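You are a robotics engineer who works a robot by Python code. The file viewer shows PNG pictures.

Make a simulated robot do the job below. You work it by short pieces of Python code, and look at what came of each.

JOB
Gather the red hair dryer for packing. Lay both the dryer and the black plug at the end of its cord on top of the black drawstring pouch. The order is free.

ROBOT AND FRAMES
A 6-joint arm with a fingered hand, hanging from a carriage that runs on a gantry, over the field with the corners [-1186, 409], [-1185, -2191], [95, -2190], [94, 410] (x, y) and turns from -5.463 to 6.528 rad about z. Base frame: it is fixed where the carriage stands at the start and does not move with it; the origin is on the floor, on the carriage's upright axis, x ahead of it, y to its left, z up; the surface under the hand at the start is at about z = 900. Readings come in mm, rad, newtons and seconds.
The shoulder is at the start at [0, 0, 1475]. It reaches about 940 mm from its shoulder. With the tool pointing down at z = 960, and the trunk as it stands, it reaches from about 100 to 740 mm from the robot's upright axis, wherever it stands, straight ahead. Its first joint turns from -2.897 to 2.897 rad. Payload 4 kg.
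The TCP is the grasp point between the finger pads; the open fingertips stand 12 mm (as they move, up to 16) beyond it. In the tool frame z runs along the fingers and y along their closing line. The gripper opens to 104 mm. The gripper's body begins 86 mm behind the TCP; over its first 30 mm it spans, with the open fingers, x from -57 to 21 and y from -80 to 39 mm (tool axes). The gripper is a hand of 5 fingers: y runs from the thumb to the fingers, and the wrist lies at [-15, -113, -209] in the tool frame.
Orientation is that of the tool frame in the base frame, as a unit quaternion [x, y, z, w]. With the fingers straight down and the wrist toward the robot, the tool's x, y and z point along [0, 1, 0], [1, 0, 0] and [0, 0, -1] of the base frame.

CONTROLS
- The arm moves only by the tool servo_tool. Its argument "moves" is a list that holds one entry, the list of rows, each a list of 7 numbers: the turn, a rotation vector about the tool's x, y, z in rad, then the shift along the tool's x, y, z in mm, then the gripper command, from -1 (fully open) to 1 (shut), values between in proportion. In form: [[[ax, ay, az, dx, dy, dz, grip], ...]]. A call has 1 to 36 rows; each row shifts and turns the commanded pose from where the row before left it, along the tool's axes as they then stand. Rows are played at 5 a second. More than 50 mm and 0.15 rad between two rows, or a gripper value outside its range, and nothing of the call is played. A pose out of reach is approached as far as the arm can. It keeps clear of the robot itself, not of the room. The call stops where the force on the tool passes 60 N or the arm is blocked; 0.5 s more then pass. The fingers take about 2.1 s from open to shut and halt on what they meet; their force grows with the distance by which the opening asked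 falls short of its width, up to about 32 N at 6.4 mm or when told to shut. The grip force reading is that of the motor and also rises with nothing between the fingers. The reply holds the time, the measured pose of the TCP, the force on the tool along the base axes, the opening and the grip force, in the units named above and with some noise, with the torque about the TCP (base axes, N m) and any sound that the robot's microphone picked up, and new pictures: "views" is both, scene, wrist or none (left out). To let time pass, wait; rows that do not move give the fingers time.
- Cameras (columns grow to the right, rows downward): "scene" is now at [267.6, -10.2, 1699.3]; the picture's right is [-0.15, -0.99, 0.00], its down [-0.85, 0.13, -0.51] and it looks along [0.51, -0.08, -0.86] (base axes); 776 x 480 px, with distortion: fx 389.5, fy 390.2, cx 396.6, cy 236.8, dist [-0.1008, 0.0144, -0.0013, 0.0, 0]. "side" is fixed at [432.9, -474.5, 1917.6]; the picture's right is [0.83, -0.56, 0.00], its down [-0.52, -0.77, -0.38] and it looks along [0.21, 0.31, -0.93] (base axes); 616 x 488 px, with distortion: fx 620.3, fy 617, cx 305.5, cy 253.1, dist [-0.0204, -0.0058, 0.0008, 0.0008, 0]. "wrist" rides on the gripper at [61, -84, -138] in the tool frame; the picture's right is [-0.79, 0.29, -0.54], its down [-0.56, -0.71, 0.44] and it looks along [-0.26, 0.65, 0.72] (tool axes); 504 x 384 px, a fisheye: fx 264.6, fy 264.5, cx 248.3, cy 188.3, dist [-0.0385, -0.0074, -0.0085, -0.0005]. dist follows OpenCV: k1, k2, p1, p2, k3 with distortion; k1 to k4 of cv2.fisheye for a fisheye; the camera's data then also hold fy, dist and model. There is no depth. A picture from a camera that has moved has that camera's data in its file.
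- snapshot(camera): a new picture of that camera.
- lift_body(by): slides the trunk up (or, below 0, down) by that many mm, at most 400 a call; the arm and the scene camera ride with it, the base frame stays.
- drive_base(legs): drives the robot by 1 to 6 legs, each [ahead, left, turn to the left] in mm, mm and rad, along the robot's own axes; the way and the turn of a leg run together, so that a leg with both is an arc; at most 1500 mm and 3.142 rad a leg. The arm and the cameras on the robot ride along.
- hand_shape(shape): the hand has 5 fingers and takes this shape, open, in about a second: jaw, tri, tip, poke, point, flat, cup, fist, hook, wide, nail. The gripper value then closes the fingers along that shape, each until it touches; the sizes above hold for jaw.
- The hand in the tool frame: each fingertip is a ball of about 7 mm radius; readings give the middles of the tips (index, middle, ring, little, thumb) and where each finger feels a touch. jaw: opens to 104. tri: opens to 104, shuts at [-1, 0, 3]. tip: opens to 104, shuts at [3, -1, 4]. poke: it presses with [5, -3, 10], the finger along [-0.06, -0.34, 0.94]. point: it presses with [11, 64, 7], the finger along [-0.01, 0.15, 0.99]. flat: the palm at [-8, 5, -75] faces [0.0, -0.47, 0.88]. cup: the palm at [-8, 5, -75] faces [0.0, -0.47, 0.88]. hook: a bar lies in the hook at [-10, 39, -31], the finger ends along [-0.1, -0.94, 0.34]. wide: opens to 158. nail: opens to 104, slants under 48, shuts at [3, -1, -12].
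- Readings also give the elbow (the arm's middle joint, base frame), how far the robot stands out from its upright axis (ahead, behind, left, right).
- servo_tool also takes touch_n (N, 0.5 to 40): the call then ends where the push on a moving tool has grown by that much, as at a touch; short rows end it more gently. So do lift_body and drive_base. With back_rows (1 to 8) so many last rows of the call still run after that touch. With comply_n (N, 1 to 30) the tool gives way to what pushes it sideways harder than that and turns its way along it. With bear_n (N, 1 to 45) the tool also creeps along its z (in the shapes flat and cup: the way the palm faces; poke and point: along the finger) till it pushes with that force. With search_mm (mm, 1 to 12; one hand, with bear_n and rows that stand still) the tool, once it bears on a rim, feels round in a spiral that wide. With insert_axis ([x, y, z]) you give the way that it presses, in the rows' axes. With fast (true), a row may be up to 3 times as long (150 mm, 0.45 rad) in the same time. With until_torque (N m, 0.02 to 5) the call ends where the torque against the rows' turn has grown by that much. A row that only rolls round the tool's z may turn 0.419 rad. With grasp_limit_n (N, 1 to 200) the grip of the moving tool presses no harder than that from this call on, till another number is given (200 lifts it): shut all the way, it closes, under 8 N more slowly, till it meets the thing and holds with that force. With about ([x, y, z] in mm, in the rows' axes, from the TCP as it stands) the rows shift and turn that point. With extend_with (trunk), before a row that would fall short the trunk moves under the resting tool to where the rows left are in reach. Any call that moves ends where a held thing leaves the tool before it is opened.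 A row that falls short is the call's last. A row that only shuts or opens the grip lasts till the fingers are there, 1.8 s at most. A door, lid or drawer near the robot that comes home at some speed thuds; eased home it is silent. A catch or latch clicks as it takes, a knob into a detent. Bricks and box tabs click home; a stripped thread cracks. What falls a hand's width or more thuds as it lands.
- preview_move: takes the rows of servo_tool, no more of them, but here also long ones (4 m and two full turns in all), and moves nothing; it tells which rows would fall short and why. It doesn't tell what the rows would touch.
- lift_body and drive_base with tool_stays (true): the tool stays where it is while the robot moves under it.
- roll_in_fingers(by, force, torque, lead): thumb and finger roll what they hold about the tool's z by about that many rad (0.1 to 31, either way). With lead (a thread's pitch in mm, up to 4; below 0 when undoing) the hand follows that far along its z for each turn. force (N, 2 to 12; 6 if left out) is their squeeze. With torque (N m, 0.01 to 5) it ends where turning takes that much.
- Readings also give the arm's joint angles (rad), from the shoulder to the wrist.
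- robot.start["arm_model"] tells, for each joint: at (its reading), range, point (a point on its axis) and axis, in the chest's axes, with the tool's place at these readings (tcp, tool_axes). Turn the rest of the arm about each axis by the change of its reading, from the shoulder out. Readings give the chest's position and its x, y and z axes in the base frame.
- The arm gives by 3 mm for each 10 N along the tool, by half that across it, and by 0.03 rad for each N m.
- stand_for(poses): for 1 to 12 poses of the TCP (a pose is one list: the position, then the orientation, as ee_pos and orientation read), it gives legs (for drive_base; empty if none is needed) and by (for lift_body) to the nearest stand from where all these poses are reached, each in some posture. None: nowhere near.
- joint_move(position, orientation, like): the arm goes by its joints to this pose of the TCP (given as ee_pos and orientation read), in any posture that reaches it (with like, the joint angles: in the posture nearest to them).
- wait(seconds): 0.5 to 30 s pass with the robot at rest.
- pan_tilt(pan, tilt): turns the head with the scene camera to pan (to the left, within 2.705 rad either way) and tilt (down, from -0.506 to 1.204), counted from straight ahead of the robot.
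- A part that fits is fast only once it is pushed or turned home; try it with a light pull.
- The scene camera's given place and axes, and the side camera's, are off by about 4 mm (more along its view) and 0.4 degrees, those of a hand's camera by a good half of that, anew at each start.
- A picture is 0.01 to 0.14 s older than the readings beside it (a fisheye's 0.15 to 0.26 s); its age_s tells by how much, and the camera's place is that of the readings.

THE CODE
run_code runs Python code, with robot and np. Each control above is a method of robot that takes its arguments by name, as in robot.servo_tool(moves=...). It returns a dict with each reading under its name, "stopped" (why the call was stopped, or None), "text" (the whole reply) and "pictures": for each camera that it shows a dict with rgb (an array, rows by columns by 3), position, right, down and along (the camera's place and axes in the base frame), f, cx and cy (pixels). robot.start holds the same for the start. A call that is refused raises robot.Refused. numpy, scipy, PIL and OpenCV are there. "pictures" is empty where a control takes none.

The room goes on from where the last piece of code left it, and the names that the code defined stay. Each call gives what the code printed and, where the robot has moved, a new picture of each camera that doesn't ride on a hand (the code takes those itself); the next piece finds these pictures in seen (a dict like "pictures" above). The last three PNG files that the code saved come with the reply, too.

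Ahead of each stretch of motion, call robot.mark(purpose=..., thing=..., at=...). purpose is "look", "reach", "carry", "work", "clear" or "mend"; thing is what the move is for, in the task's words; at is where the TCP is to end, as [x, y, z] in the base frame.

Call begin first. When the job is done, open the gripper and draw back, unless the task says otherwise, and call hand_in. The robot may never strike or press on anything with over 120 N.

Request:
begin()

```text
The code runs in /workdir/runs/start0.
time: 0.0
ee_pos: [604.6, -168.3, 1105.2]
orientation: [0.707, 0.707, 0.0, -0.001]
contact_force: [0.2, 0.9, -0.4]
torque: [0.01, -0.01, -0.01]
gripper_width: 103.4
gripper_force: 0.0
shape: jaw
fingertips: [[11.6, 57.8, 2.5], [-9.9, 58.8, 3.9], [-31.1, 59.0, 0.6], [-54.8, 55.2, -17.7], [0.2, -58.7, 1.7]]
joint angles: [0.504, 0.719, 0.0, 1.382, -1.398, -1.271, 0.974]
elbow: [240.3, -134.5, 1213.5]
trunk travel left (down, up): [-425.0, 173.0]
robot x, y, heading: [0.5, 2.1, 0.001]
stands out: [680.0, 100.0, 96.0, 306.0]
chest position: [0.6, -0.9, 1474.5]
chest axes: [[1.0, 0.0, 0.0], [0.0, 1.0, 0.0], [0.0, 0.0, 1.0]]
head pan, tilt: [-0.15, 1.031]
at 0 s; pictures: scene, side
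```

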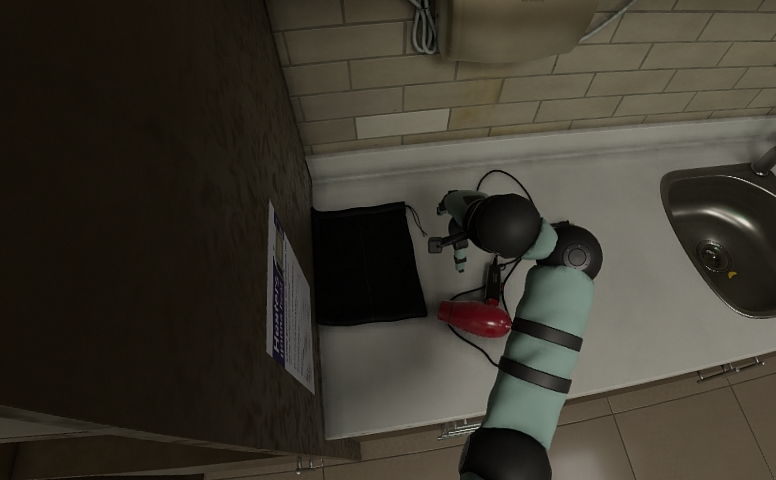

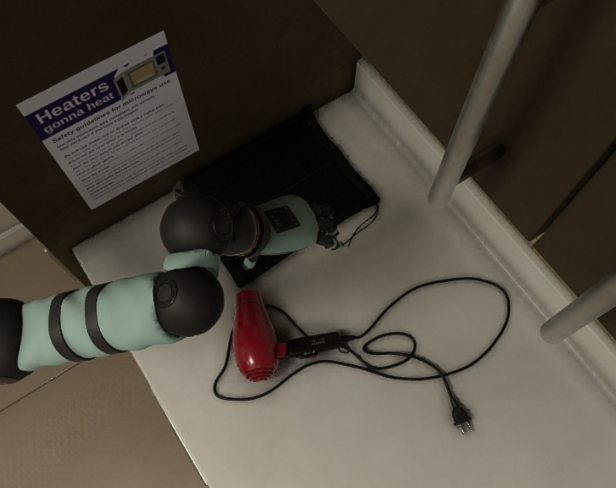

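```python
import numpy as np, cv2
from PIL import Image
print(robot.start.keys())
for k,v in robot.start.items():
    if k not in('pictures','text'): print(k,v)
for k,p in robot.start['pictures'].items():
    print(k,{a:(b if a!='rgb' else b.shape) for a,b in p.items()})
w=robot.snapshot(camera='wrist')
print(w.keys())
pw=w['pictures']['wrist']
print({a:(b if a!='rgb' else b.shape) for a,b in pw.items()})
def up(p,name,box=None,s=3,gamma=0.6):
    im=p['rgb'] if isinstance(p,dict) else p
    if box: im=im[box[1]:box[3],box[0]:box[2]]
    im=(255*(im/255.)**gamma).astype(np.uint8)
    im=cv2.resize(im,None,fx=s,fy=s,interpolation=cv2.INTER_CUBIC)
    Image.fromarray(im).save(name)
S0=robot.start['pictures']
up(pw,'w.png',s=2)
up(S0['side'],'side.png',(150,80,550,460),3)
up(S0['scene'],'scene.png',(290,140,640,400),4)
```

```text
dict_keys(['stopped', 'text', 'time', 'ee_pos', 'orientation', 'contact_force', 'torque', 'gripper_width', 'gripper_force', 'shape', 'fingertips', 'joint angles', 'elbow', 'trunk travel left (down, up)', 'robot x, y, heading', 'stands out', 'chest position', 'chest axes', 'head pan, tilt', 'pictures', 'arm_model'])
stopped None
time 0.0
ee_pos [604.6, -168.3, 1105.2]
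orientation [0.707, 0.707, 0.0, -0.001]
contact_force [0.2, 0.9, -0.4]
torque [0.01, -0.01, -0.01]
gripper_width 103.4
gripper_force 0.0
shape jaw
fingertips [[11.6, 57.8, 2.5], [-9.9, 58.8, 3.9], [-31.1, 59.0, 0.6], [-54.8, 55.2, -17.7], [0.2, -58.7, 1.7]]
joint angles [0.504, 0.719, 0.0, 1.382, -1.398, -1.271, 0.974]
elbow [240.3, -134.5, 1213.5]
trunk travel left (down, up) [-425.0, 173.0]
robot x, y, heading [0.5, 2.1, 0.001]
stands out [680.0, 100.0, 96.0, 306.0]
chest position [0.6, -0.9, 1474.5]
chest axes [[1.0, 0.0, 0.0], [0.0, 1.0, 0.0], [0.0, 0.0, 1.0]]
head pan, tilt [-0.15, 1.031]
arm_model {'at': [0.50527, 0.71908, 0.0, 1.3816, -1.39783, -1.27077, 0.97407], 'range': [[-2.86234, 2.86234], [-1.15192, 2.16421], [0.0, 0.0], [0.03491, 2.56563], [-1.46608, 1.46608], [-2.00713, 2.00713], [-3.00197, 3.00197]], 'point': [[0.0, 0.0, 102.8], [0.0, 0.0, 0.0], [65.0, -35.9, -84.8], [241.4, -133.5, -258.1], [443.7, -245.4, -166.2], [491.1, -183.6, -159.4], [533.2, -183.7, -215.3]], 'axis': [[0.0, 0.0, -1.0], [-0.484, -0.8751, 0.0], [0.0, 0.0, 0.0], [-0.484, -0.8751, 0.0], [0.4422, -0.2446, -0.8629], [0.6605, -0.5621, 0.4978], [0.6018, -0.0001, -0.7986]], 'slides': [False, False, False, False, False, False, False], 'tcp': [604.6, -168.7, -368.6], 'tool_axes': [[0.0001, 1.0, 0.0], [1.0, -0.0001, 0.0], [0.0, 0.0, -1.0]]}
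scene {'position': array([ 267.6,  -10.2, 1699.3]), 'right': array([-0.149 , -0.9888,  0.    ]), 'down': array([-0.8484,  0.1278, -0.5137]), 'along': array([ 0.508 , -0.0765, -0.8579]), 'f': 389.5, 'cx': 396.6, 'cy': 236.8, 'fy': 390.2, 'dist': array([-0.1008,  0.0144, -0.0013,  0.    ,  0.    ]), 'model': 'radial', 'age_s': 0.039, 'rgb': (480, 776, 3)}
wrist {'position': array([ 521.2, -108.3, 1244.6]), 'right': array([ 0.2889, -0.7889,  0.5424]), 'down': array([-0.706 , -0.5582, -0.4359]), 'along': array([ 0.6466, -0.257 , -0.7182]), 'f': 264.6, 'cx': 248.3, 'cy': 188.3, 'fy': 264.5, 'dist': array([-0.0385, -0.0074, -0.0085, -0.0005]), 'model': 'fisheye', 'age_s': 0.19, 'rgb': (384, 504, 3)}
side {'position': array([ 432.9, -474.5, 1917.6]), 'right': array([ 0.8294, -0.5586,  0.    ]), 'down': array([-0.5173, -0.7682, -0.3772]), 'along': array([ 0.2107,  0.3129, -0.9261]), 'f': 620.3, 'cx': 305.5, 'cy': 253.1, 'fy': 617.0, 'dist': array([-0.0204, -0.0058,  0.0008,  0.0008,  0.    ]), 'model': 'radial', 'age_s': 0.108, 'rgb': (488, 616, 3)}
dict_keys(['stopped', 'text', 'taken', 'pictures'])
{'position': array([ 521.2, -108.3, 1244.6]), 'right': array([ 0.2889, -0.7889,  0.5424]), 'down': array([-0.706 , -0.5582, -0.4359]), 'along': array([ 0.6466, -0.257 , -0.7182]), 'f': 264.6, 'cx': 248.3, 'cy': 188.3, 'fy': 264.5, 'dist': array([-0.0385, -0.0074, -0.0085, -0.0005]), 'model': 'fisheye', 'age_s': 0.19, 'rgb': (384, 504, 3)}
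at 0 s; pictures: w.png, side.png, scene.png
```

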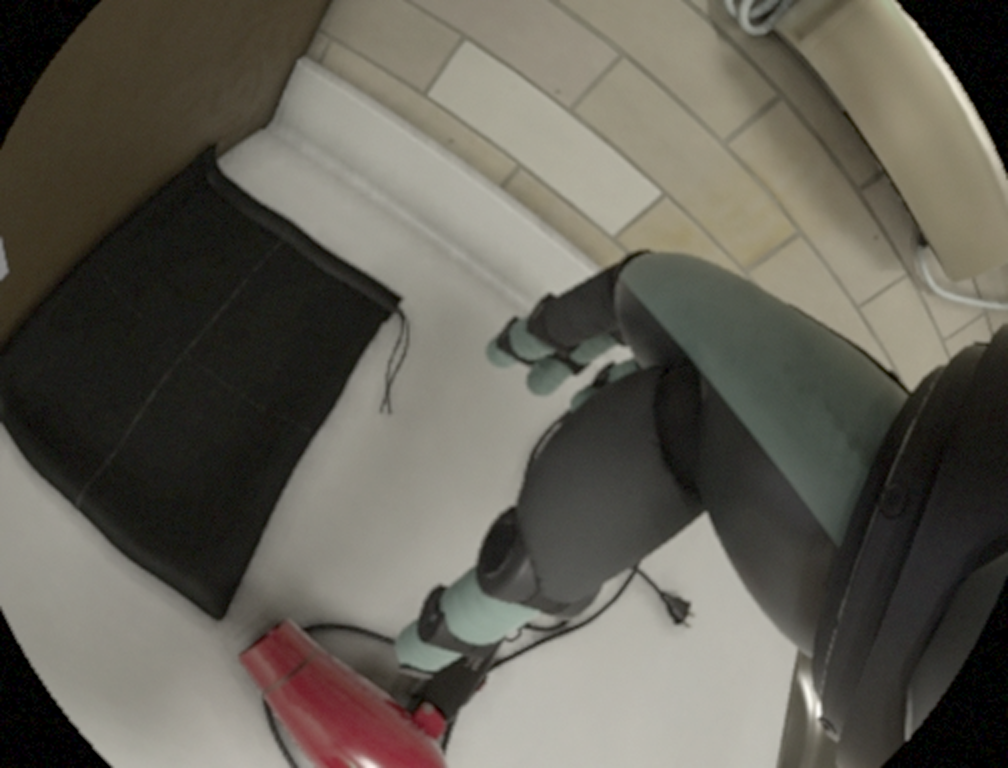

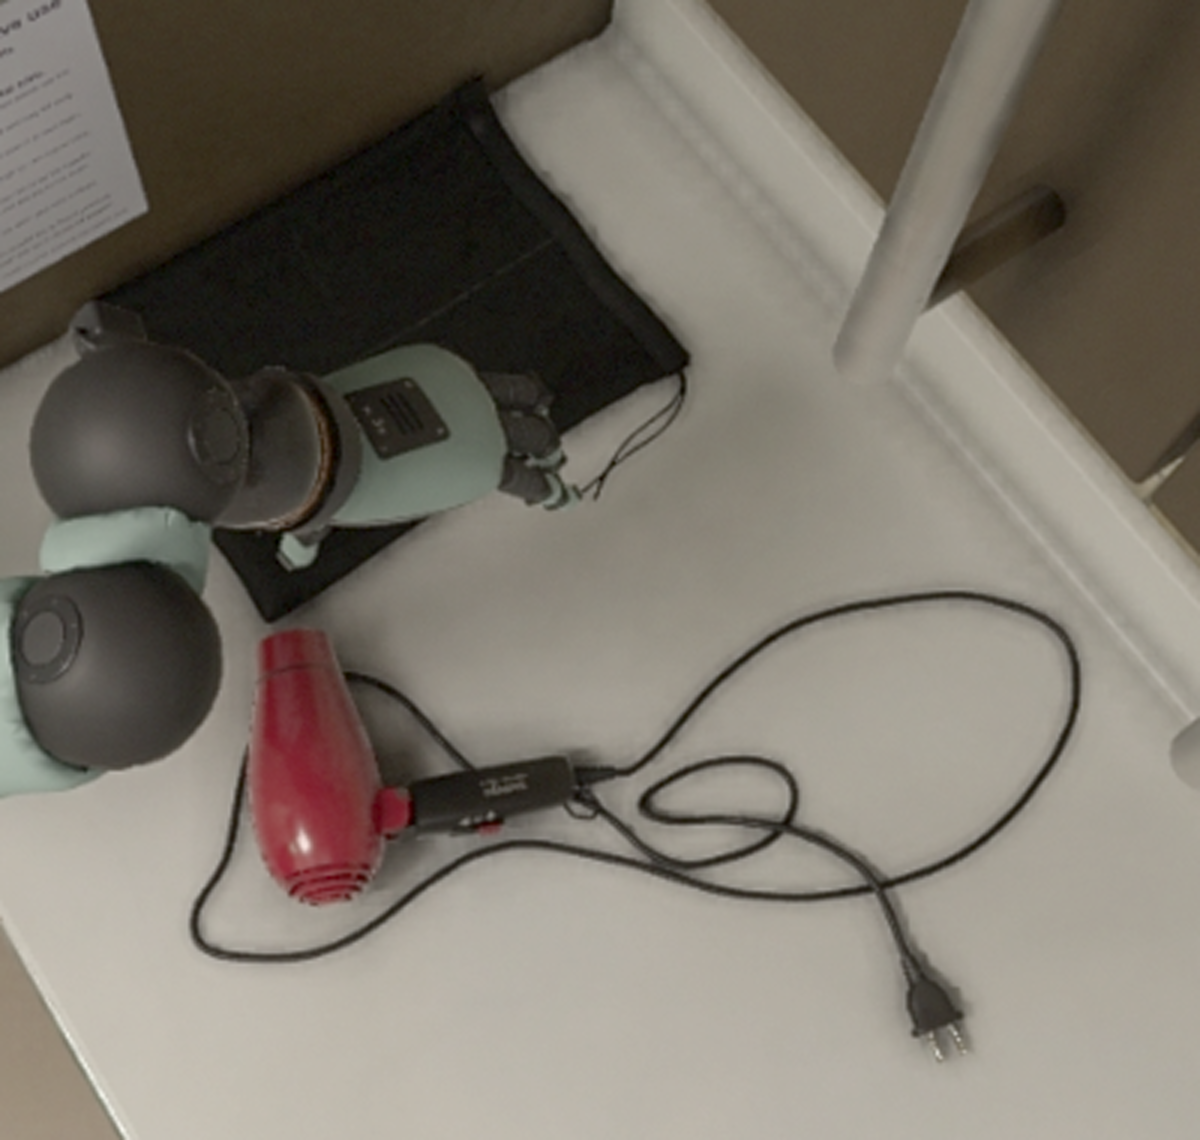

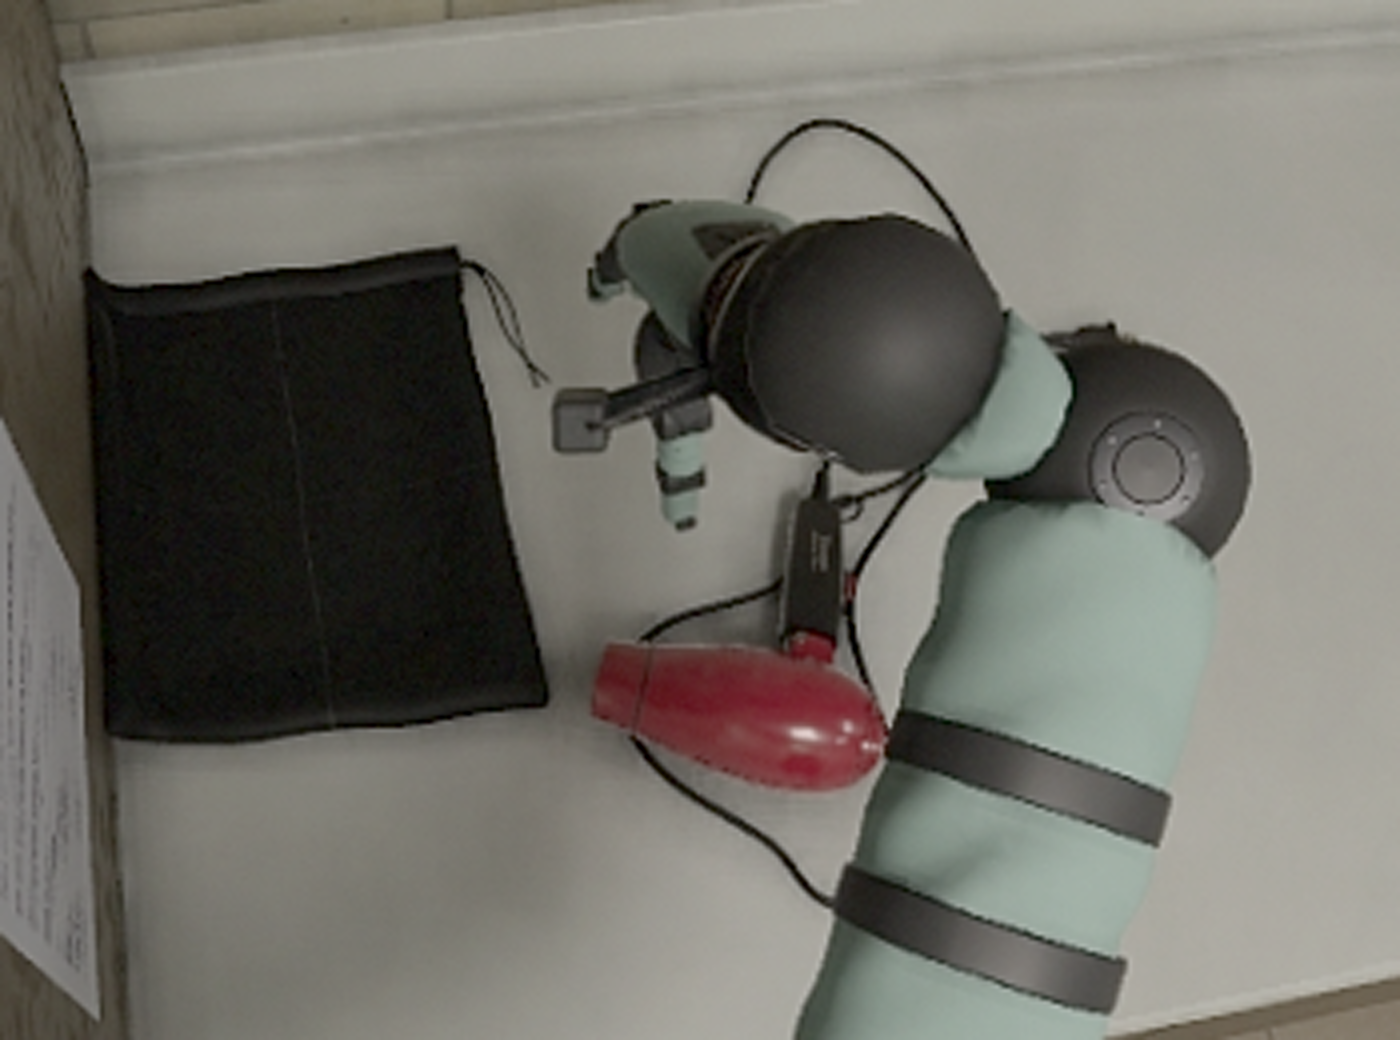

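```python
from scipy.spatial.transform import Rotation as Rot
def Kof(p): return np.array([[p['f'],0,p['cx']],[0,p['fy'],p['cy']],[0,0,1.]])
def Rof(p): return np.array([p['right'],p['down'],p['along']])
def ray(p,uv):
    pt=np.array(uv,float).reshape(1,1,2)
    if p['model']=='fisheye': n=cv2.fisheye.undistortPoints(pt,Kof(p),np.array(p['dist'],float))[0,0]
    else: n=cv2.undistortPointsIter(pt,Kof(p),np.array(p['dist'],float),None,None,(3,100,1e-9))[0,0]
    d=Rof(p).T@np.array([n[0],n[1],1]); return np.array(p['position'],float),d/np.linalg.norm(d)
def proj(p,X):
    X=np.atleast_2d(np.array(X,float)); c=(X-p['position'])@Rof(p).T
    if p['model']=='fisheye':
        r=np.hypot(c[:,0],c[:,1]); th=np.arctan2(r,c[:,2]); k=p['dist']
        td=th*(1+k[0]*th**2+k[1]*th**4+k[2]*th**6+k[3]*th**8)
        return np.stack([p['cx']+p['f']*td*c[:,0]/np.maximum(r,1e-9),p['cy']+p['fy']*td*c[:,1]/np.maximum(r,1e-9)],1)
    x=c[:,0]/c[:,2];y=c[:,1]/c[:,2];k1,k2,p1,p2,k3=p['dist'];r2=x*x+y*y;s=1+k1*r2+k2*r2**2+k3*r2**3
    xd=x*s+2*p1*x*y+p2*(r2+2*x*x); yd=y*s+p1*(r2+2*y*y)+2*p2*x*y
    return np.stack([p['cx']+p['f']*xd,p['cy']+p['fy']*yd],1)
def onz(p,uv,z):
    o,d=ray(p,uv); return o+d*(z-o[2])/d[2]
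def tri(*obs):
    A=np.zeros((3,3));b=np.zeros(3);rs=[]
    for p,uv in obs:
        o,d=ray(p,uv);M=np.eye(3)-np.outer(d,d);A+=M;b+=M@o;rs.append((o,M))
    X=np.linalg.solve(A,b); return X.round(1),[round(float(np.linalg.norm(M@(X-o))),1) for o,M in rs]
def ortho(p,z,xr=(380,940),yr=(-560,140),s=2,gamma=0.6,grid=50):
    xs=np.arange(xr[1],xr[0],-1/s);ys=np.arange(yr[1],yr[0],-1/s)
    Y,X=np.meshgrid(ys,xs);uv=proj(p,np.stack([X.ravel(),Y.ravel(),np.full(X.size,z)],1)).astype(np.float32)
    im=cv2.remap(p['rgb'],uv[:,0].reshape(X.shape),uv[:,1].reshape(X.shape),cv2.INTER_CUBIC)
    im=(255*(im/255.)**gamma).astype(np.uint8); ov=im.copy()
    for x in range(int(np.ceil(xr[0]/grid))*grid,xr[1],grid):
        r=int((xr[1]-x)*s);cv2.line(ov,(0,r),(im.shape[1],r),(0,255,255),1);cv2.putText(im,str(x),(2,r-2),0,0.45,(255,255,0),1)
    for y in range(int(np.ceil(yr[0]/grid))*grid,yr[1],grid):
        c=int((yr[1]-y)*s);cv2.line(ov,(c,0),(c,im.shape[0]),(0,255,255),1);cv2.putText(im,str(y),(c+2,12),0,0.45,(255,255,0),1)
    return cv2.addWeighted(im,0.8,ov,0.2,0)
sd=S0['side'];sc=S0['scene']
fs=lambda u,v:(150+(u+.5)/3-.5,80+(v+.5)/3-.5)
fc=lambda u,v:(290+(u+.5)/4-.5,140+(v+.5)/4-.5)
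fw=lambda u,v:((u+.5)/2-.5,(v+.5)/2-.5)
print('pouch near right',tri((sd,fs(271,620)),(sc,fc(548,704)),(pw,fw(221,618))))
print('pouch far right',tri((sd,fs(690,360)),(sc,fc(457,247)),(pw,fw(402,299))))
print('pouch far left',tri((sd,fs(480,75)),(sc,fc(87,266)),(pw,fw(214,146))))
print('string end',tri((sd,fs(590,497)),(sc,fc(540,384)),(pw,fw(386,412))))
print('switch',tri((sd,fs(489,827)),(sc,fc(851,586)),(pw,fw(483,683))))
print('hinge',tri((sd,fs(393,808)),(sc,fc(812,648)),(pw,fw(430,720))))
print('nozzle',tri((sd,fs(291,633)),(sc,fc(598,680)),(pw,fw(264,638))))
print('plug',tri((sd,fs(935,1005)),(pw,fw(677,607))))
print('logo',tri((sd,fs(505,786)),(sc,fc(822,552))))
Image.fromarray(ortho(sd,902)).save('o1.png')
Image.fromarray(ortho(sc,902)).save('o2.png')
Image.fromarray(ortho(pw,902)).save('o3.png')
```

```text
pouch near right (array([ 536.6, -119.9,  899.9]), [1.6, 4.0, 4.9])
pouch far right (array([ 837.7, -118.3,  903.3]), [2.1, 3.8, 2.9])
pouch far left (array([841.2, 112. , 923.8]), [3.1, 3.1, 4.0])
string end (array([ 737.7, -155.1,  892.9]), [2.7, 5.5, 4.7])
switch (array([ 570.5, -293.2,  923.5]), [2.5, 4.5, 4.9])
hinge (array([ 532.3, -258.2,  937.4]), [3.1, 4.9, 4.3])
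nozzle (array([ 537.2, -144.4,  931.4]), [1.4, 4.9, 6.0])
plug (array([ 714.3, -503.2,  902.7]), [0.5, 0.5])
logo (array([ 590.1, -279.3,  922.1]), [1.8, 1.8])
at 0 s; pictures: o1.png, o2.png, o3.png
```

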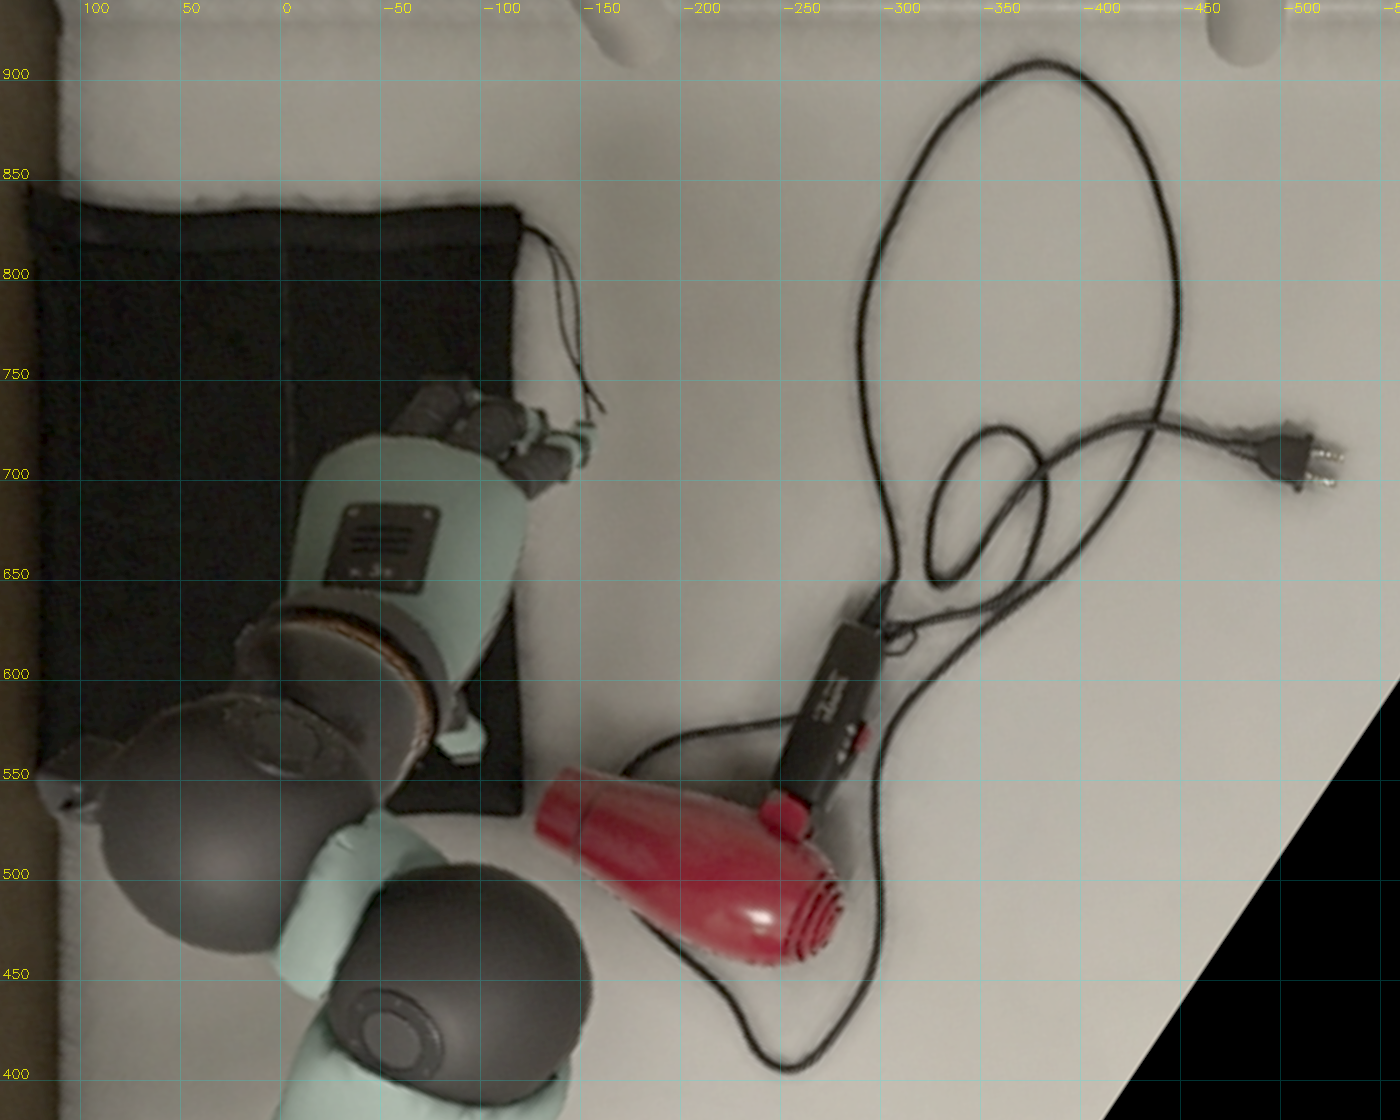

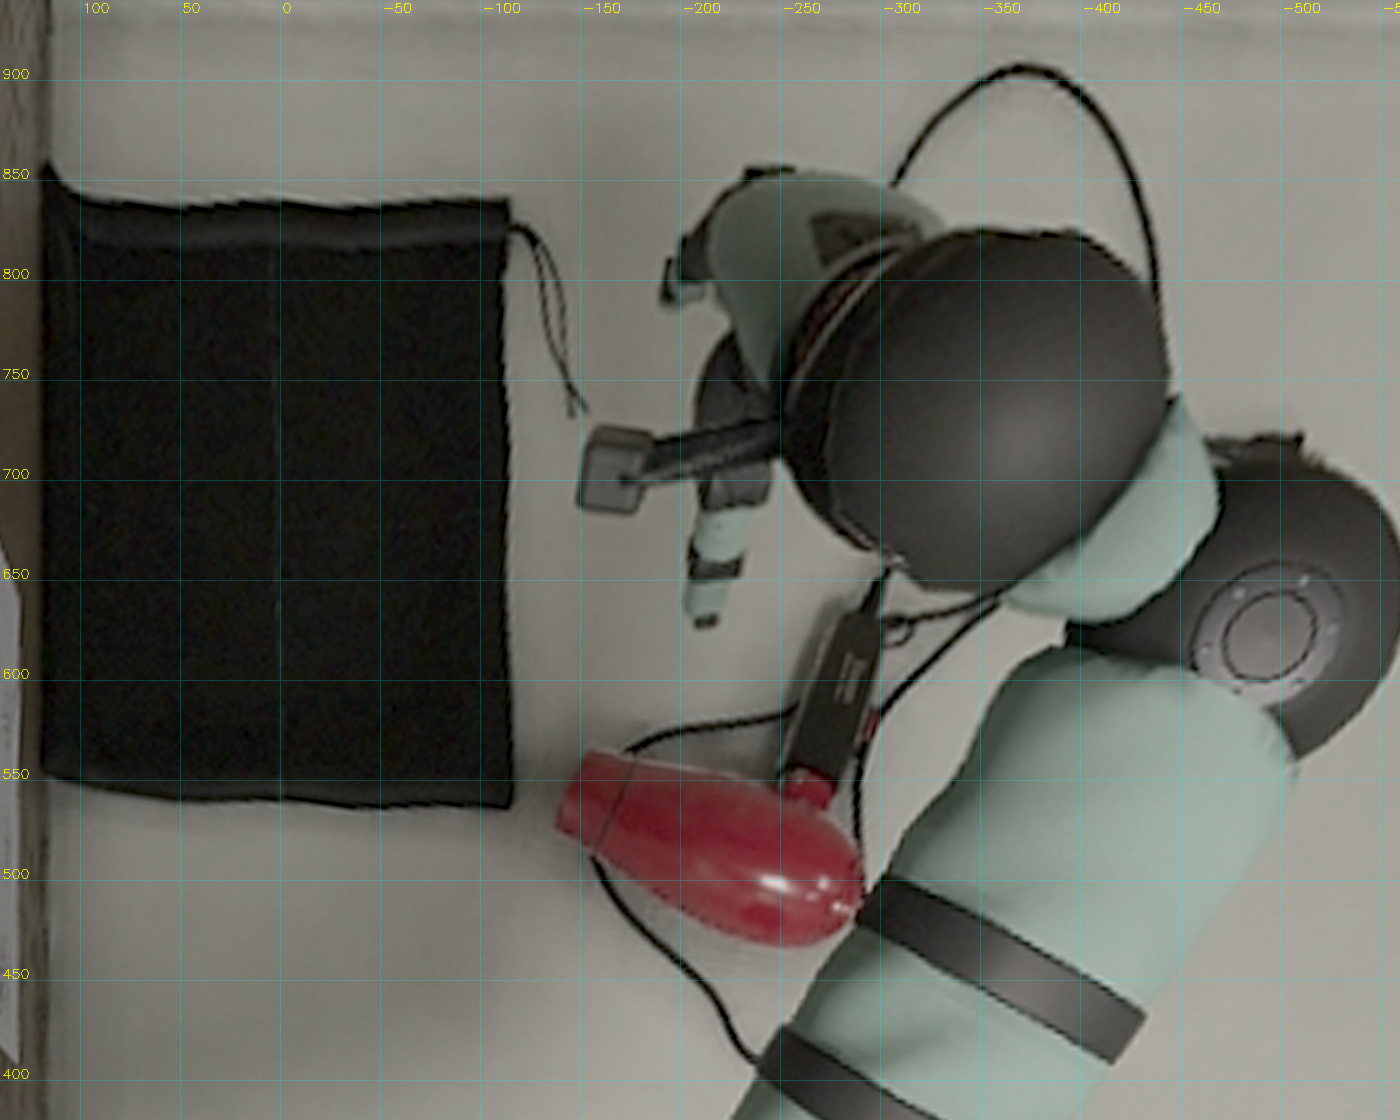

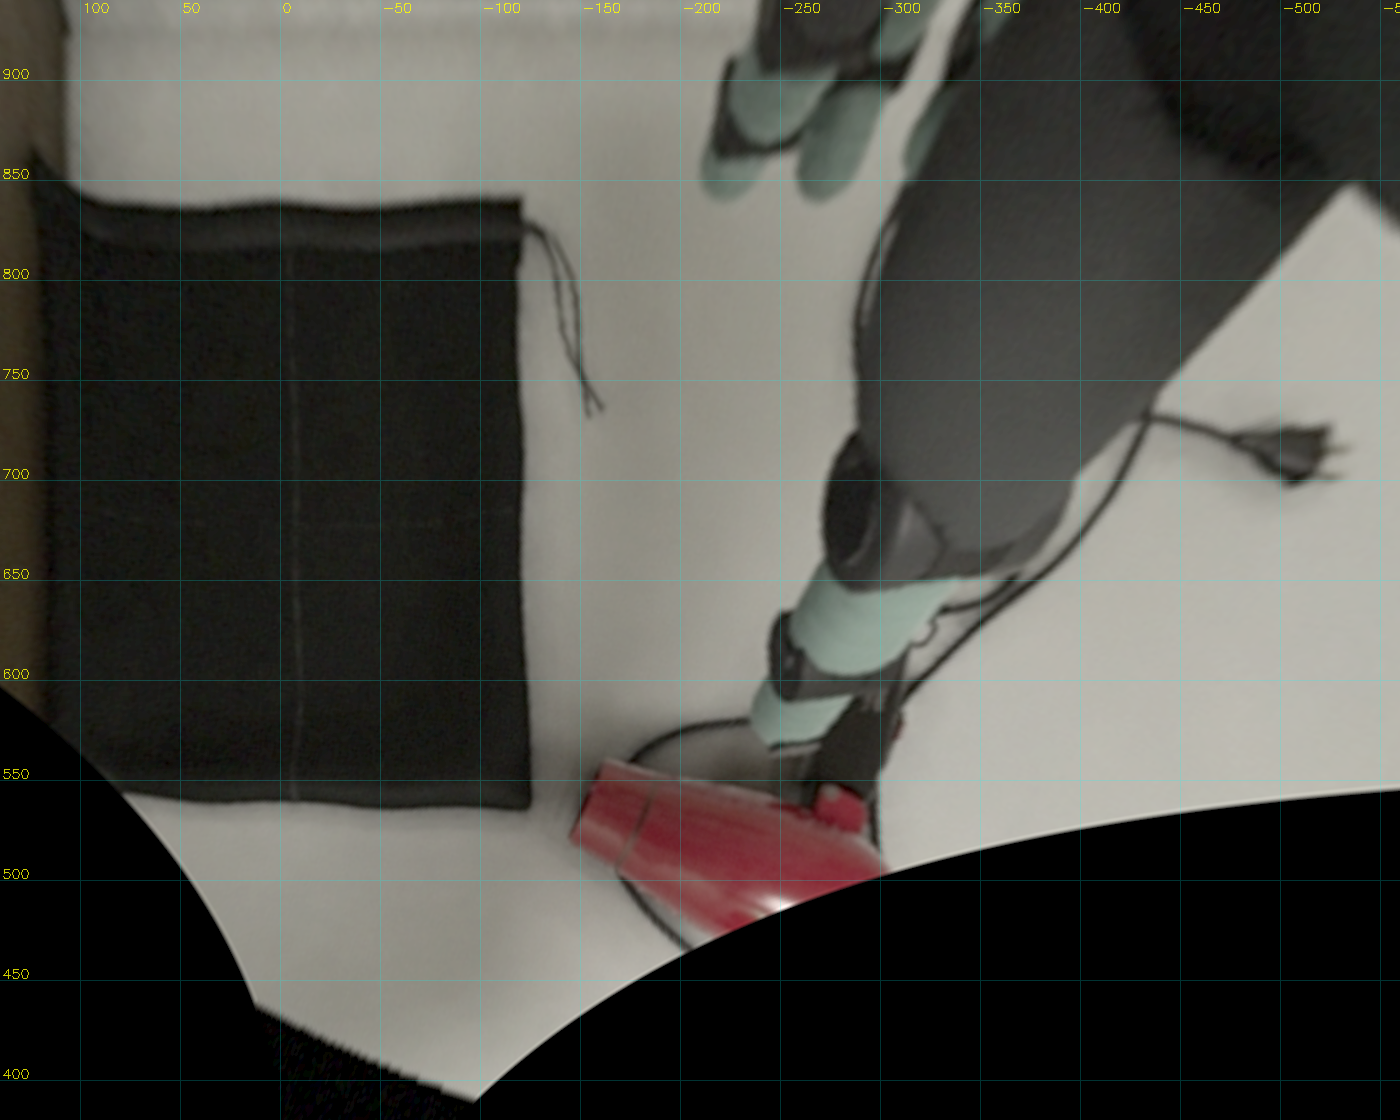

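```python
def avg(cam,n=6):
    ps=[robot.snapshot(camera=cam)['pictures'][cam] for _ in range(n)]
    p=dict(ps[-1]);p['rgb']=np.mean([q['rgb'].astype(float) for q in ps],0).round().astype(np.uint8)
    for k in('position','right','down','along'): p[k]=np.mean([q[k] for q in ps],0)
    return p
sd=avg('side');sc=avg('scene');pw=avg('wrist')
up(sd,'a.png',(205,275,385,410),7,0.5)
up(sd,'b.png',(350,315,500,445),8,0.5)
up(sc,'c.png',(425,245,535,350),10,0.5)
AM=robot.start['arm_model']
JI=[0,1,3,4,5,6]
q0=np.array(AM['at'])[JI];PT=np.array(AM['point'])[JI];AX=np.array(AM['axis'])[JI];RG=np.array(AM['range'])[JI]
AX=AX/np.linalg.norm(AX,axis=1)[:,None]
def fk(q,chest=(0,0,1474.5)):
    R=np.eye(3);t=np.zeros(3);pts=[]
    for i in range(6):
        pts.append(R@PT[i]+t+chest)
        Ri=Rot.from_rotvec(AX[i]*(q[i]-q0[i])).as_matrix()
        t=R@(PT[i]-Ri@PT[i])+t;R=R@Ri
    return R@np.array(AM['tcp'])+t+chest,R@np.array(AM['tool_axes']).T,np.array(pts)
from scipy.optimize import least_squares
def Ryaw(deg): return Rot.from_euler('z',deg,degrees=True).as_matrix()@np.array([[0,1,0],[1,0,0],[0,0,-1.]])
def ik(p,R,qi,chest=(0,0,1474.5)):
    def f(q):
        P,Q,_=fk(q,chest);return np.r_[P-p,200*Rot.from_matrix(Q@R.T).as_rotvec()]
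    s=least_squares(f,np.clip(qi,RG[:,0]+1e-4,RG[:,1]-1e-4),bounds=(RG[:,0],RG[:,1]));return s.x,np.linalg.norm(s.fun)
np.set_printoptions(precision=2,suppress=True,linewidth=150)
for p,y in [((513,-210,1030),-20),((513,-210,935),-20),((513,-210,1030),-10),((680,0,1030),0),((680,0,940),0),((680,0,940),-10),((680,0,940),15)]:
    q,e=ik(np.array(p),Ryaw(y),q0);print(p,y,q,round(e,1),fk(q)[2][3:5].round().tolist())
print('counter edge',onz(sc,(327,439),900),onz(sc,(600,390),900),onz(sd,(75,247),900),onz(sd,(205,485),900))
print('wall',onz(sc,(319,350),900),onz(sd,(355,88),900))
```

```text
(513, -210, 1030) -20 [ 0.54  0.31  1.75 -0.67 -1.38  0.51] 0.0 [[330.0, -199.0, 1210.0], [401.0, -185.0, 1239.0]]
(513, -210, 935) -20 [ 0.46  0.22  1.56 -0.16 -1.13  0.05] 0.0 [[328.0, -163.0, 1129.0], [401.0, -185.0, 1144.0]]
(513, -210, 1030) -10 [ 0.64  0.41  1.65 -1.21 -1.28  0.82] 0.0 [[336.0, -249.0, 1226.0], [399.0, -205.0, 1239.0]]
(680, 0, 1030) 0 [ 0.03  0.61  1.24 -0.06 -1.2   0.03] 0.0 [[491.0, -17.0, 1218.0], [567.0, -15.0, 1239.0]]
(680, 0, 940) 0 [ 0.03  0.6   0.98 -0.03 -0.93  0.  ] 0.0 [[488.0, -15.0, 1149.0], [567.0, -15.0, 1149.0]]
(680, 0, 940) -10 [-0.04  0.6   0.98  0.21 -0.93 -0.  ] 0.0 [[489.0, 19.0, 1149.0], [566.0, 5.0, 1149.0]]
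(680, 0, 940) 15 [ 0.13  0.65  0.88 -0.37 -0.89 -0.02] 0.0 [[498.0, -63.0, 1152.0], [574.0, -44.0, 1149.0]]
counter edge [324.62 112.94 900.  ] [ 325.24 -432.21  900.  ] [329.73 109.14 900.  ] [ 319.33 -365.71  900.  ]
wall [496.12 117.15 900.  ] [945.66 110.54 900.  ]
at 0 s; pictures: a.png, b.png, c.png
```

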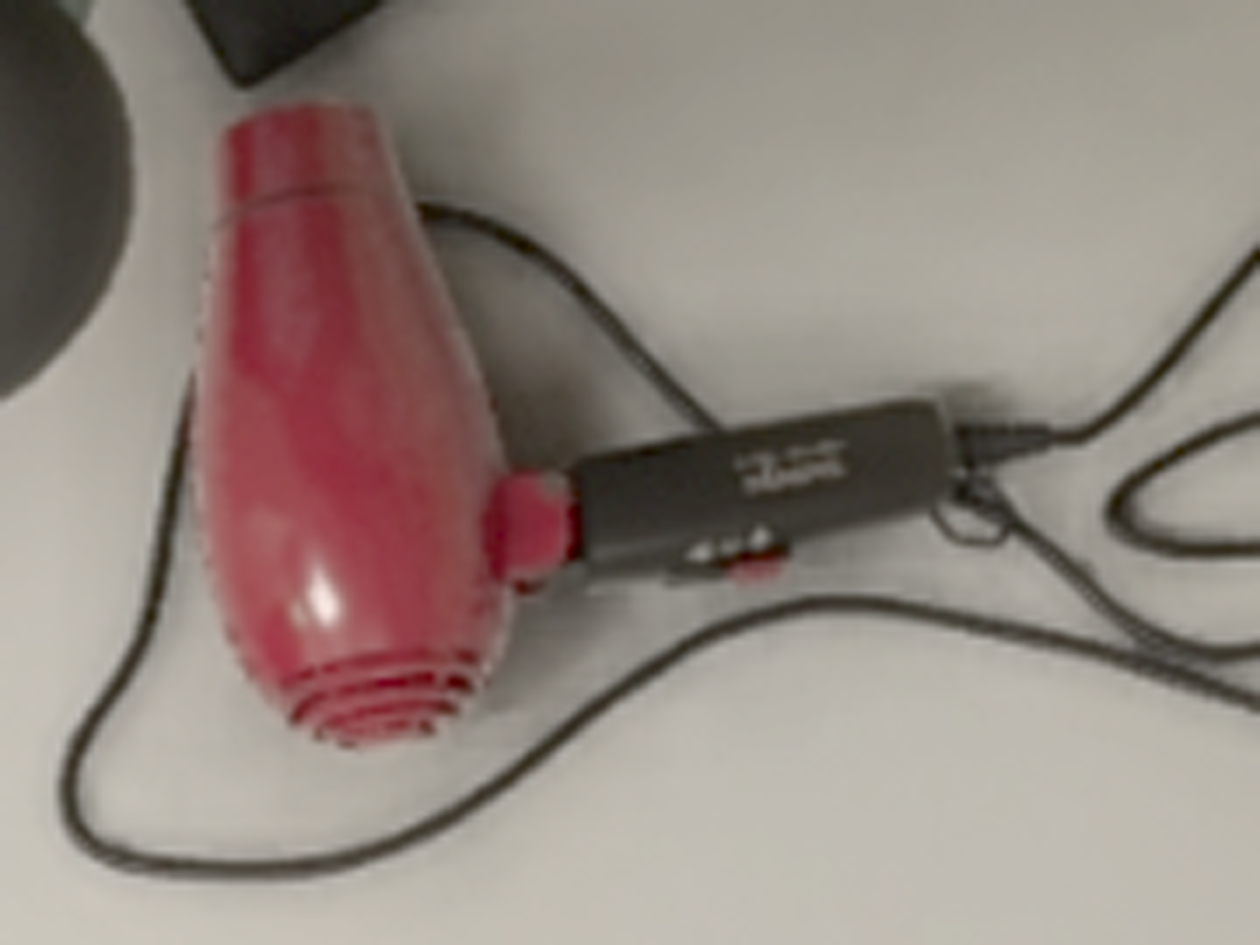

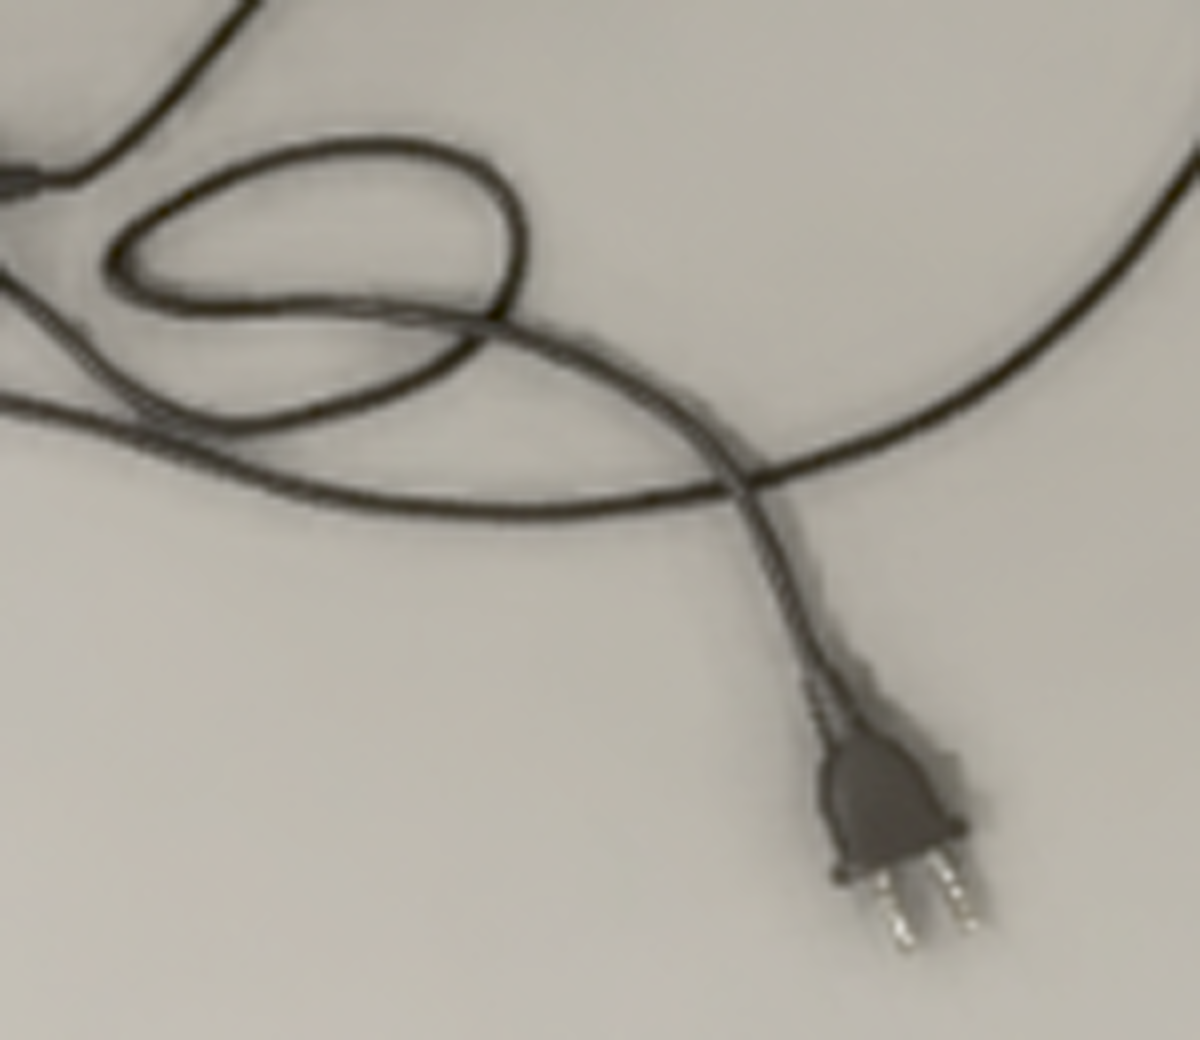

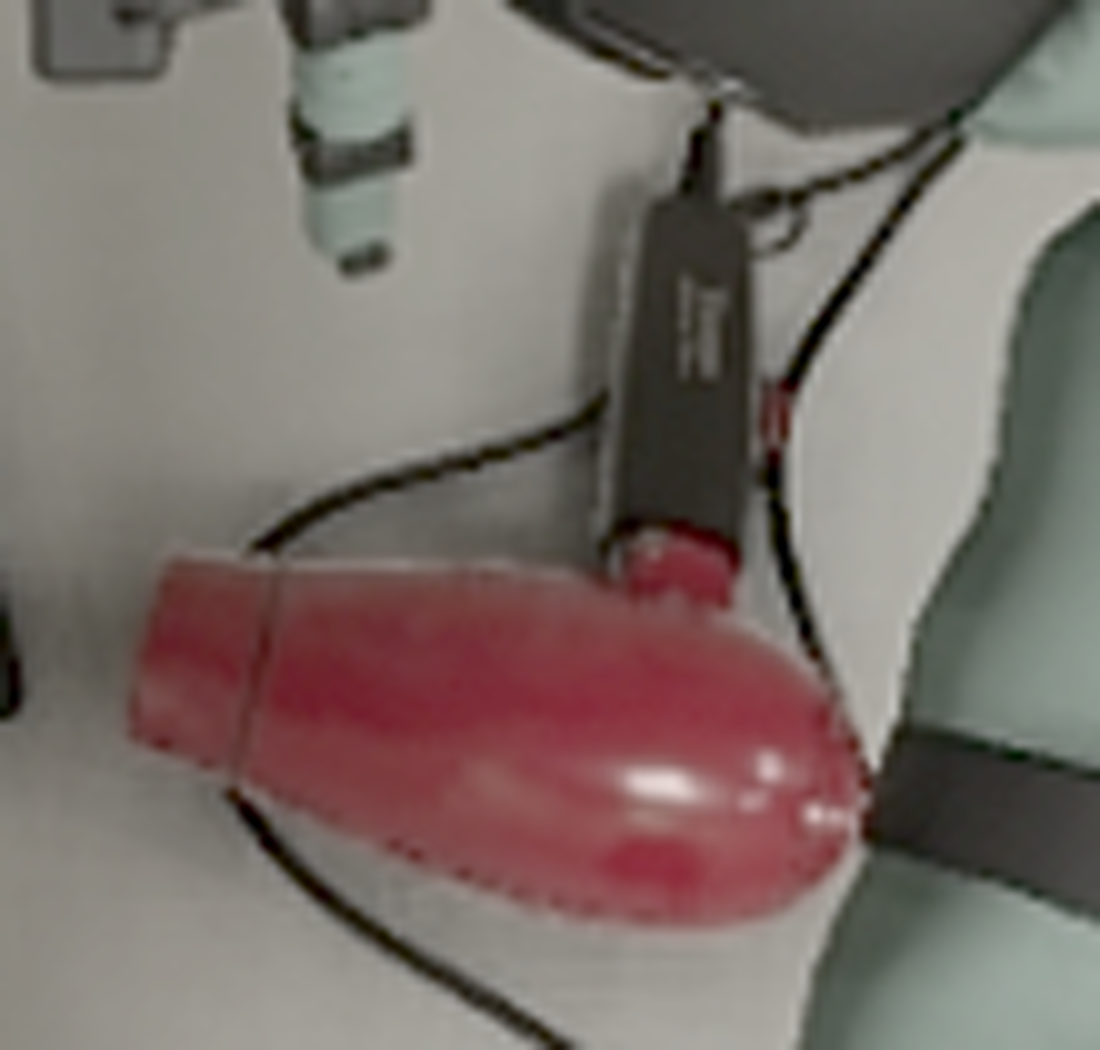

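```python
# ortho picks (z=902) -> pixels
def o2px(p,u,v): return proj(p,[940-v/2,140-u/2,902])[0]
Z0=S0['side'];Z1=S0['scene']
obs=[ # (name, z offset over table or None, {cam:px})
 ('pnr',None,{'sd':fs(271,620),'sc':fc(548,704),'w':fw(221,618)}),
 ('pfr',None,{'sd':fs(690,360),'sc':fc(457,247),'w':fw(402,299)}),
 ('pfl',None,{'sd':fs(480,75),'sc':fc(87,266),'w':fw(214,146)}),
 ('s1',1,{'sd':o2px(Z0,604,412),'sc':o2px(Z1,587,413),'w':o2px(pw,603,410)}),
 ('s2',1,{'sd':o2px(Z0,588,418),'sc':o2px(Z1,572,416),'w':o2px(pw,591,417)}),
 ('sw',None,{'sd':fs(489,827),'sc':fc(851,586),'w':fw(483,683)}),
 ('hg',None,{'sd':fs(393,808),'sc':fc(812,648),'w':fw(430,720)}),
 ('plug',8,{'sd':fs(935,1005),'w':fw(677,607)}),
 ('x',4,{'sd':o2px(Z0,1155,425),'w':o2px(pw,1146,415)}),
 ('loop',2.5,{'sd':o2px(Z0,1042,64),'sc':o2px(Z1,1025,68)}),
 ('ce',0,{'sd':(75,247),'sc':(327,439)}),
 ('bs',None,{'sd':(358,60),'sc':fc(62,64),'w':fw(303,57)}),
]
cams={'sd':sd,'sc':sc,'w':pw};sig={'sd':(4,.007),'sc':(4,.007),'w':(2.3,.004)}
def adj(p,d):
    q=dict(p);R=Rot.from_rotvec(d[3:]).as_matrix();q['position']=p['position']+d[:3]
    for k in('right','down','along'):q[k]=R@p[k]
    return q
X0=np.array([tri(*[(cams[c],u) for c,u in o[2].items()])[0] for o in obs])
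def res(v):
    r=[];C={}
    for i,c in enumerate(cams):
        d=v[6*i:6*i+6];C[c]=adj(cams[c],d);r+=list(d[:3]/sig[c][0])+list(d[3:]/sig[c][1])
    zt=v[18];r.append((zt-900)/4);X=v[19:].reshape(-1,3)
    for o,x in zip(obs,X):
        if o[1] is not None:r.append((x[2]-zt-o[1])/1.5)
        for c,u in o[2].items():r+=list((proj(C[c],x)[0]-u)/0.7)
    return np.array(r)
s=least_squares(res,np.r_[np.zeros(18),900,X0.ravel()],loss='soft_l1',x_scale='jac')
D={c:s.x[6*i:6*i+6] for i,c in enumerate(cams)}
for c in D:print(c,D[c][:3],np.degrees(D[c][3:]))
print('table',s.x[18],'rms',np.sqrt(np.mean(s.fun**2)))
for o,x in zip(obs,s.x[19:].reshape(-1,3)):print(o[0],x)
SD=adj(sd,D['sd']);SC=adj(sc,D['sc']);PW=adj(pw,D['w'])
# barrel silhouettes
fa=lambda u,v:(205+(u+.5)/7-.5,275+(v+.5)/7-.5)
fc2=lambda u,v:(425+(u+.5)/10-.5,245+(v+.5)/10-.5)
silA=[(220,135),(214,220),(203,310),(193,400),(193,480),(205,560),(228,640),(270,705),(375,108),(400,180),(432,250),(462,330),(490,410),(505,465),(512,620),(492,680)]
silC=[(170,558),(280,563),(380,562),(480,562),(570,572),(760,628),(810,670),(130,738),(235,778),(330,822),(430,868),(540,908),(640,927),(730,925),(800,897)]
silW=[(290,620),(330,652),(370,682),(405,706),(241,656),(265,695),(295,745)]
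rays=[ray(SD,fa(*u)) for u in silA]+[ray(SC,fc2(*u)) for u in silC]+[ray(PW,fw(*u)) for u in silW]
from scipy.interpolate import CubicSpline
kn=np.array([-60,-40,-20,0,30,60,90.])
def model(v):
    c=np.array([v[0],-225,v[1]]);a=np.array([np.cos(v[2])*np.cos(v[3]),np.sin(v[2])*np.cos(v[3]),np.sin(v[3])]);return c,a,CubicSpline(kn,v[4:])
ss=np.arange(-62,92,1.)
def rb(v):
    c,a,f=model(v);r=[]
    for o,d in rays:
        t=(c-o)@d+np.arange(-70,70,.5);P=o+t[:,None]*d-c;s_=P@a;rho=np.linalg.norm(P-s_[:,None]*a,axis=1)
        r.append(np.min(rho-f(np.clip(s_,-62,92))))
    return np.r_[r,0.05*np.diff(v[4:],2)]
b=least_squares(rb,np.r_[505,935,1.22,0,20,32,36,36,32,26,19],diff_step=1e-4,x_scale='jac')
print(b.x,np.degrees(b.x[2:4]),b.fun)
bc,ba,bf=model(b.x)
print('hinge s',(s.x[19:].reshape(-1,3)[6]-bc)@ba)
for nm,u in [('handle front root',(575,462)),('handle end front',(935,400)),('handle end rear',(950,500)),('relief',(1050,437)),('nozzle',(300,103)),('rear',(375,745))]:
    z={'handle front root':930,'handle end front':915,'handle end rear':915,'relief':907,'nozzle':935,'rear':935}[nm]
    X=onz(SD,fa(*u),z);print(nm,X,(X-bc)@ba)
Image.fromarray(ortho(SD,932,(430,680),(-340,-100),4,grid=20)).save('o1.png')
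Image.fromarray(ortho(SC,932,(430,680),(-340,-100),4,grid=20)).save('o2.png')
```

```text
sd [ 1.46 -0.84  0.29] [-0.2  -0.15  0.24]
sc [ 2.51 -0.56 -2.27] [-0.61  0.06  0.05]
w [-1.34  0.47  2.25] [ 0.03 -0.09 -0.13]
table 894.7588089525673 rms 0.6175135379543186
pnr [ 537.13 -124.14  902.63]
pfr [ 838.09 -122.17  905.22]
pfl [836.17 104.73 931.58]
s1 [ 738.99 -162.97  895.76]
s2 [ 735.76 -155.89  896.18]
sw [ 572.13 -298.09  923.41]
hg [ 533.36 -263.02  937.09]
plug [ 717.62 -506.58  902.38]
x [ 733.65 -439.85  898.22]
loop [ 914.09 -383.15  897.29]
ce [329.41 104.69 894.74]
bs [943.48 104.57 991.13]
[506.19 931.49   1.17  -0.03  20.92  31.68  35.1   34.85  30.03  23.01  18.37] [66.83 -1.54] [-0.87 -0.14  0.36  1.07  1.18  0.85  1.37  1.68  0.46  0.31  0.68 -0.28 -0.25  0.14  1.32  1.89 -0.67 -0.58 -0.5  -0.25 -0.72 -0.49 -1.76  0.49
 -0.59 -1.23 -1.37 -1.1  -1.11 -1.01 -2.48  0.85  0.5  -1.05  0.36 -0.11  0.52  2.51 -0.37 -0.18 -0.23 -0.11  0.12]
hinge s -24.405735244516688
handle front root [ 549.17 -255.63  930.  ] -11.210767634875696
handle end front [ 630.19 -286.94  915.  ] -7.718619131839694
handle end rear [ 619.27 -308.8   915.  ] -32.10627312761141
relief [ 649.36 -308.09  907.  ] -19.401407436543717
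nozzle [ 541.92 -146.75  935.  ] 85.86817880330975
rear [ 475.3  -286.65  935.  ] -68.89764594181472
at 0 s; pictures: o1.png, o2.png
```

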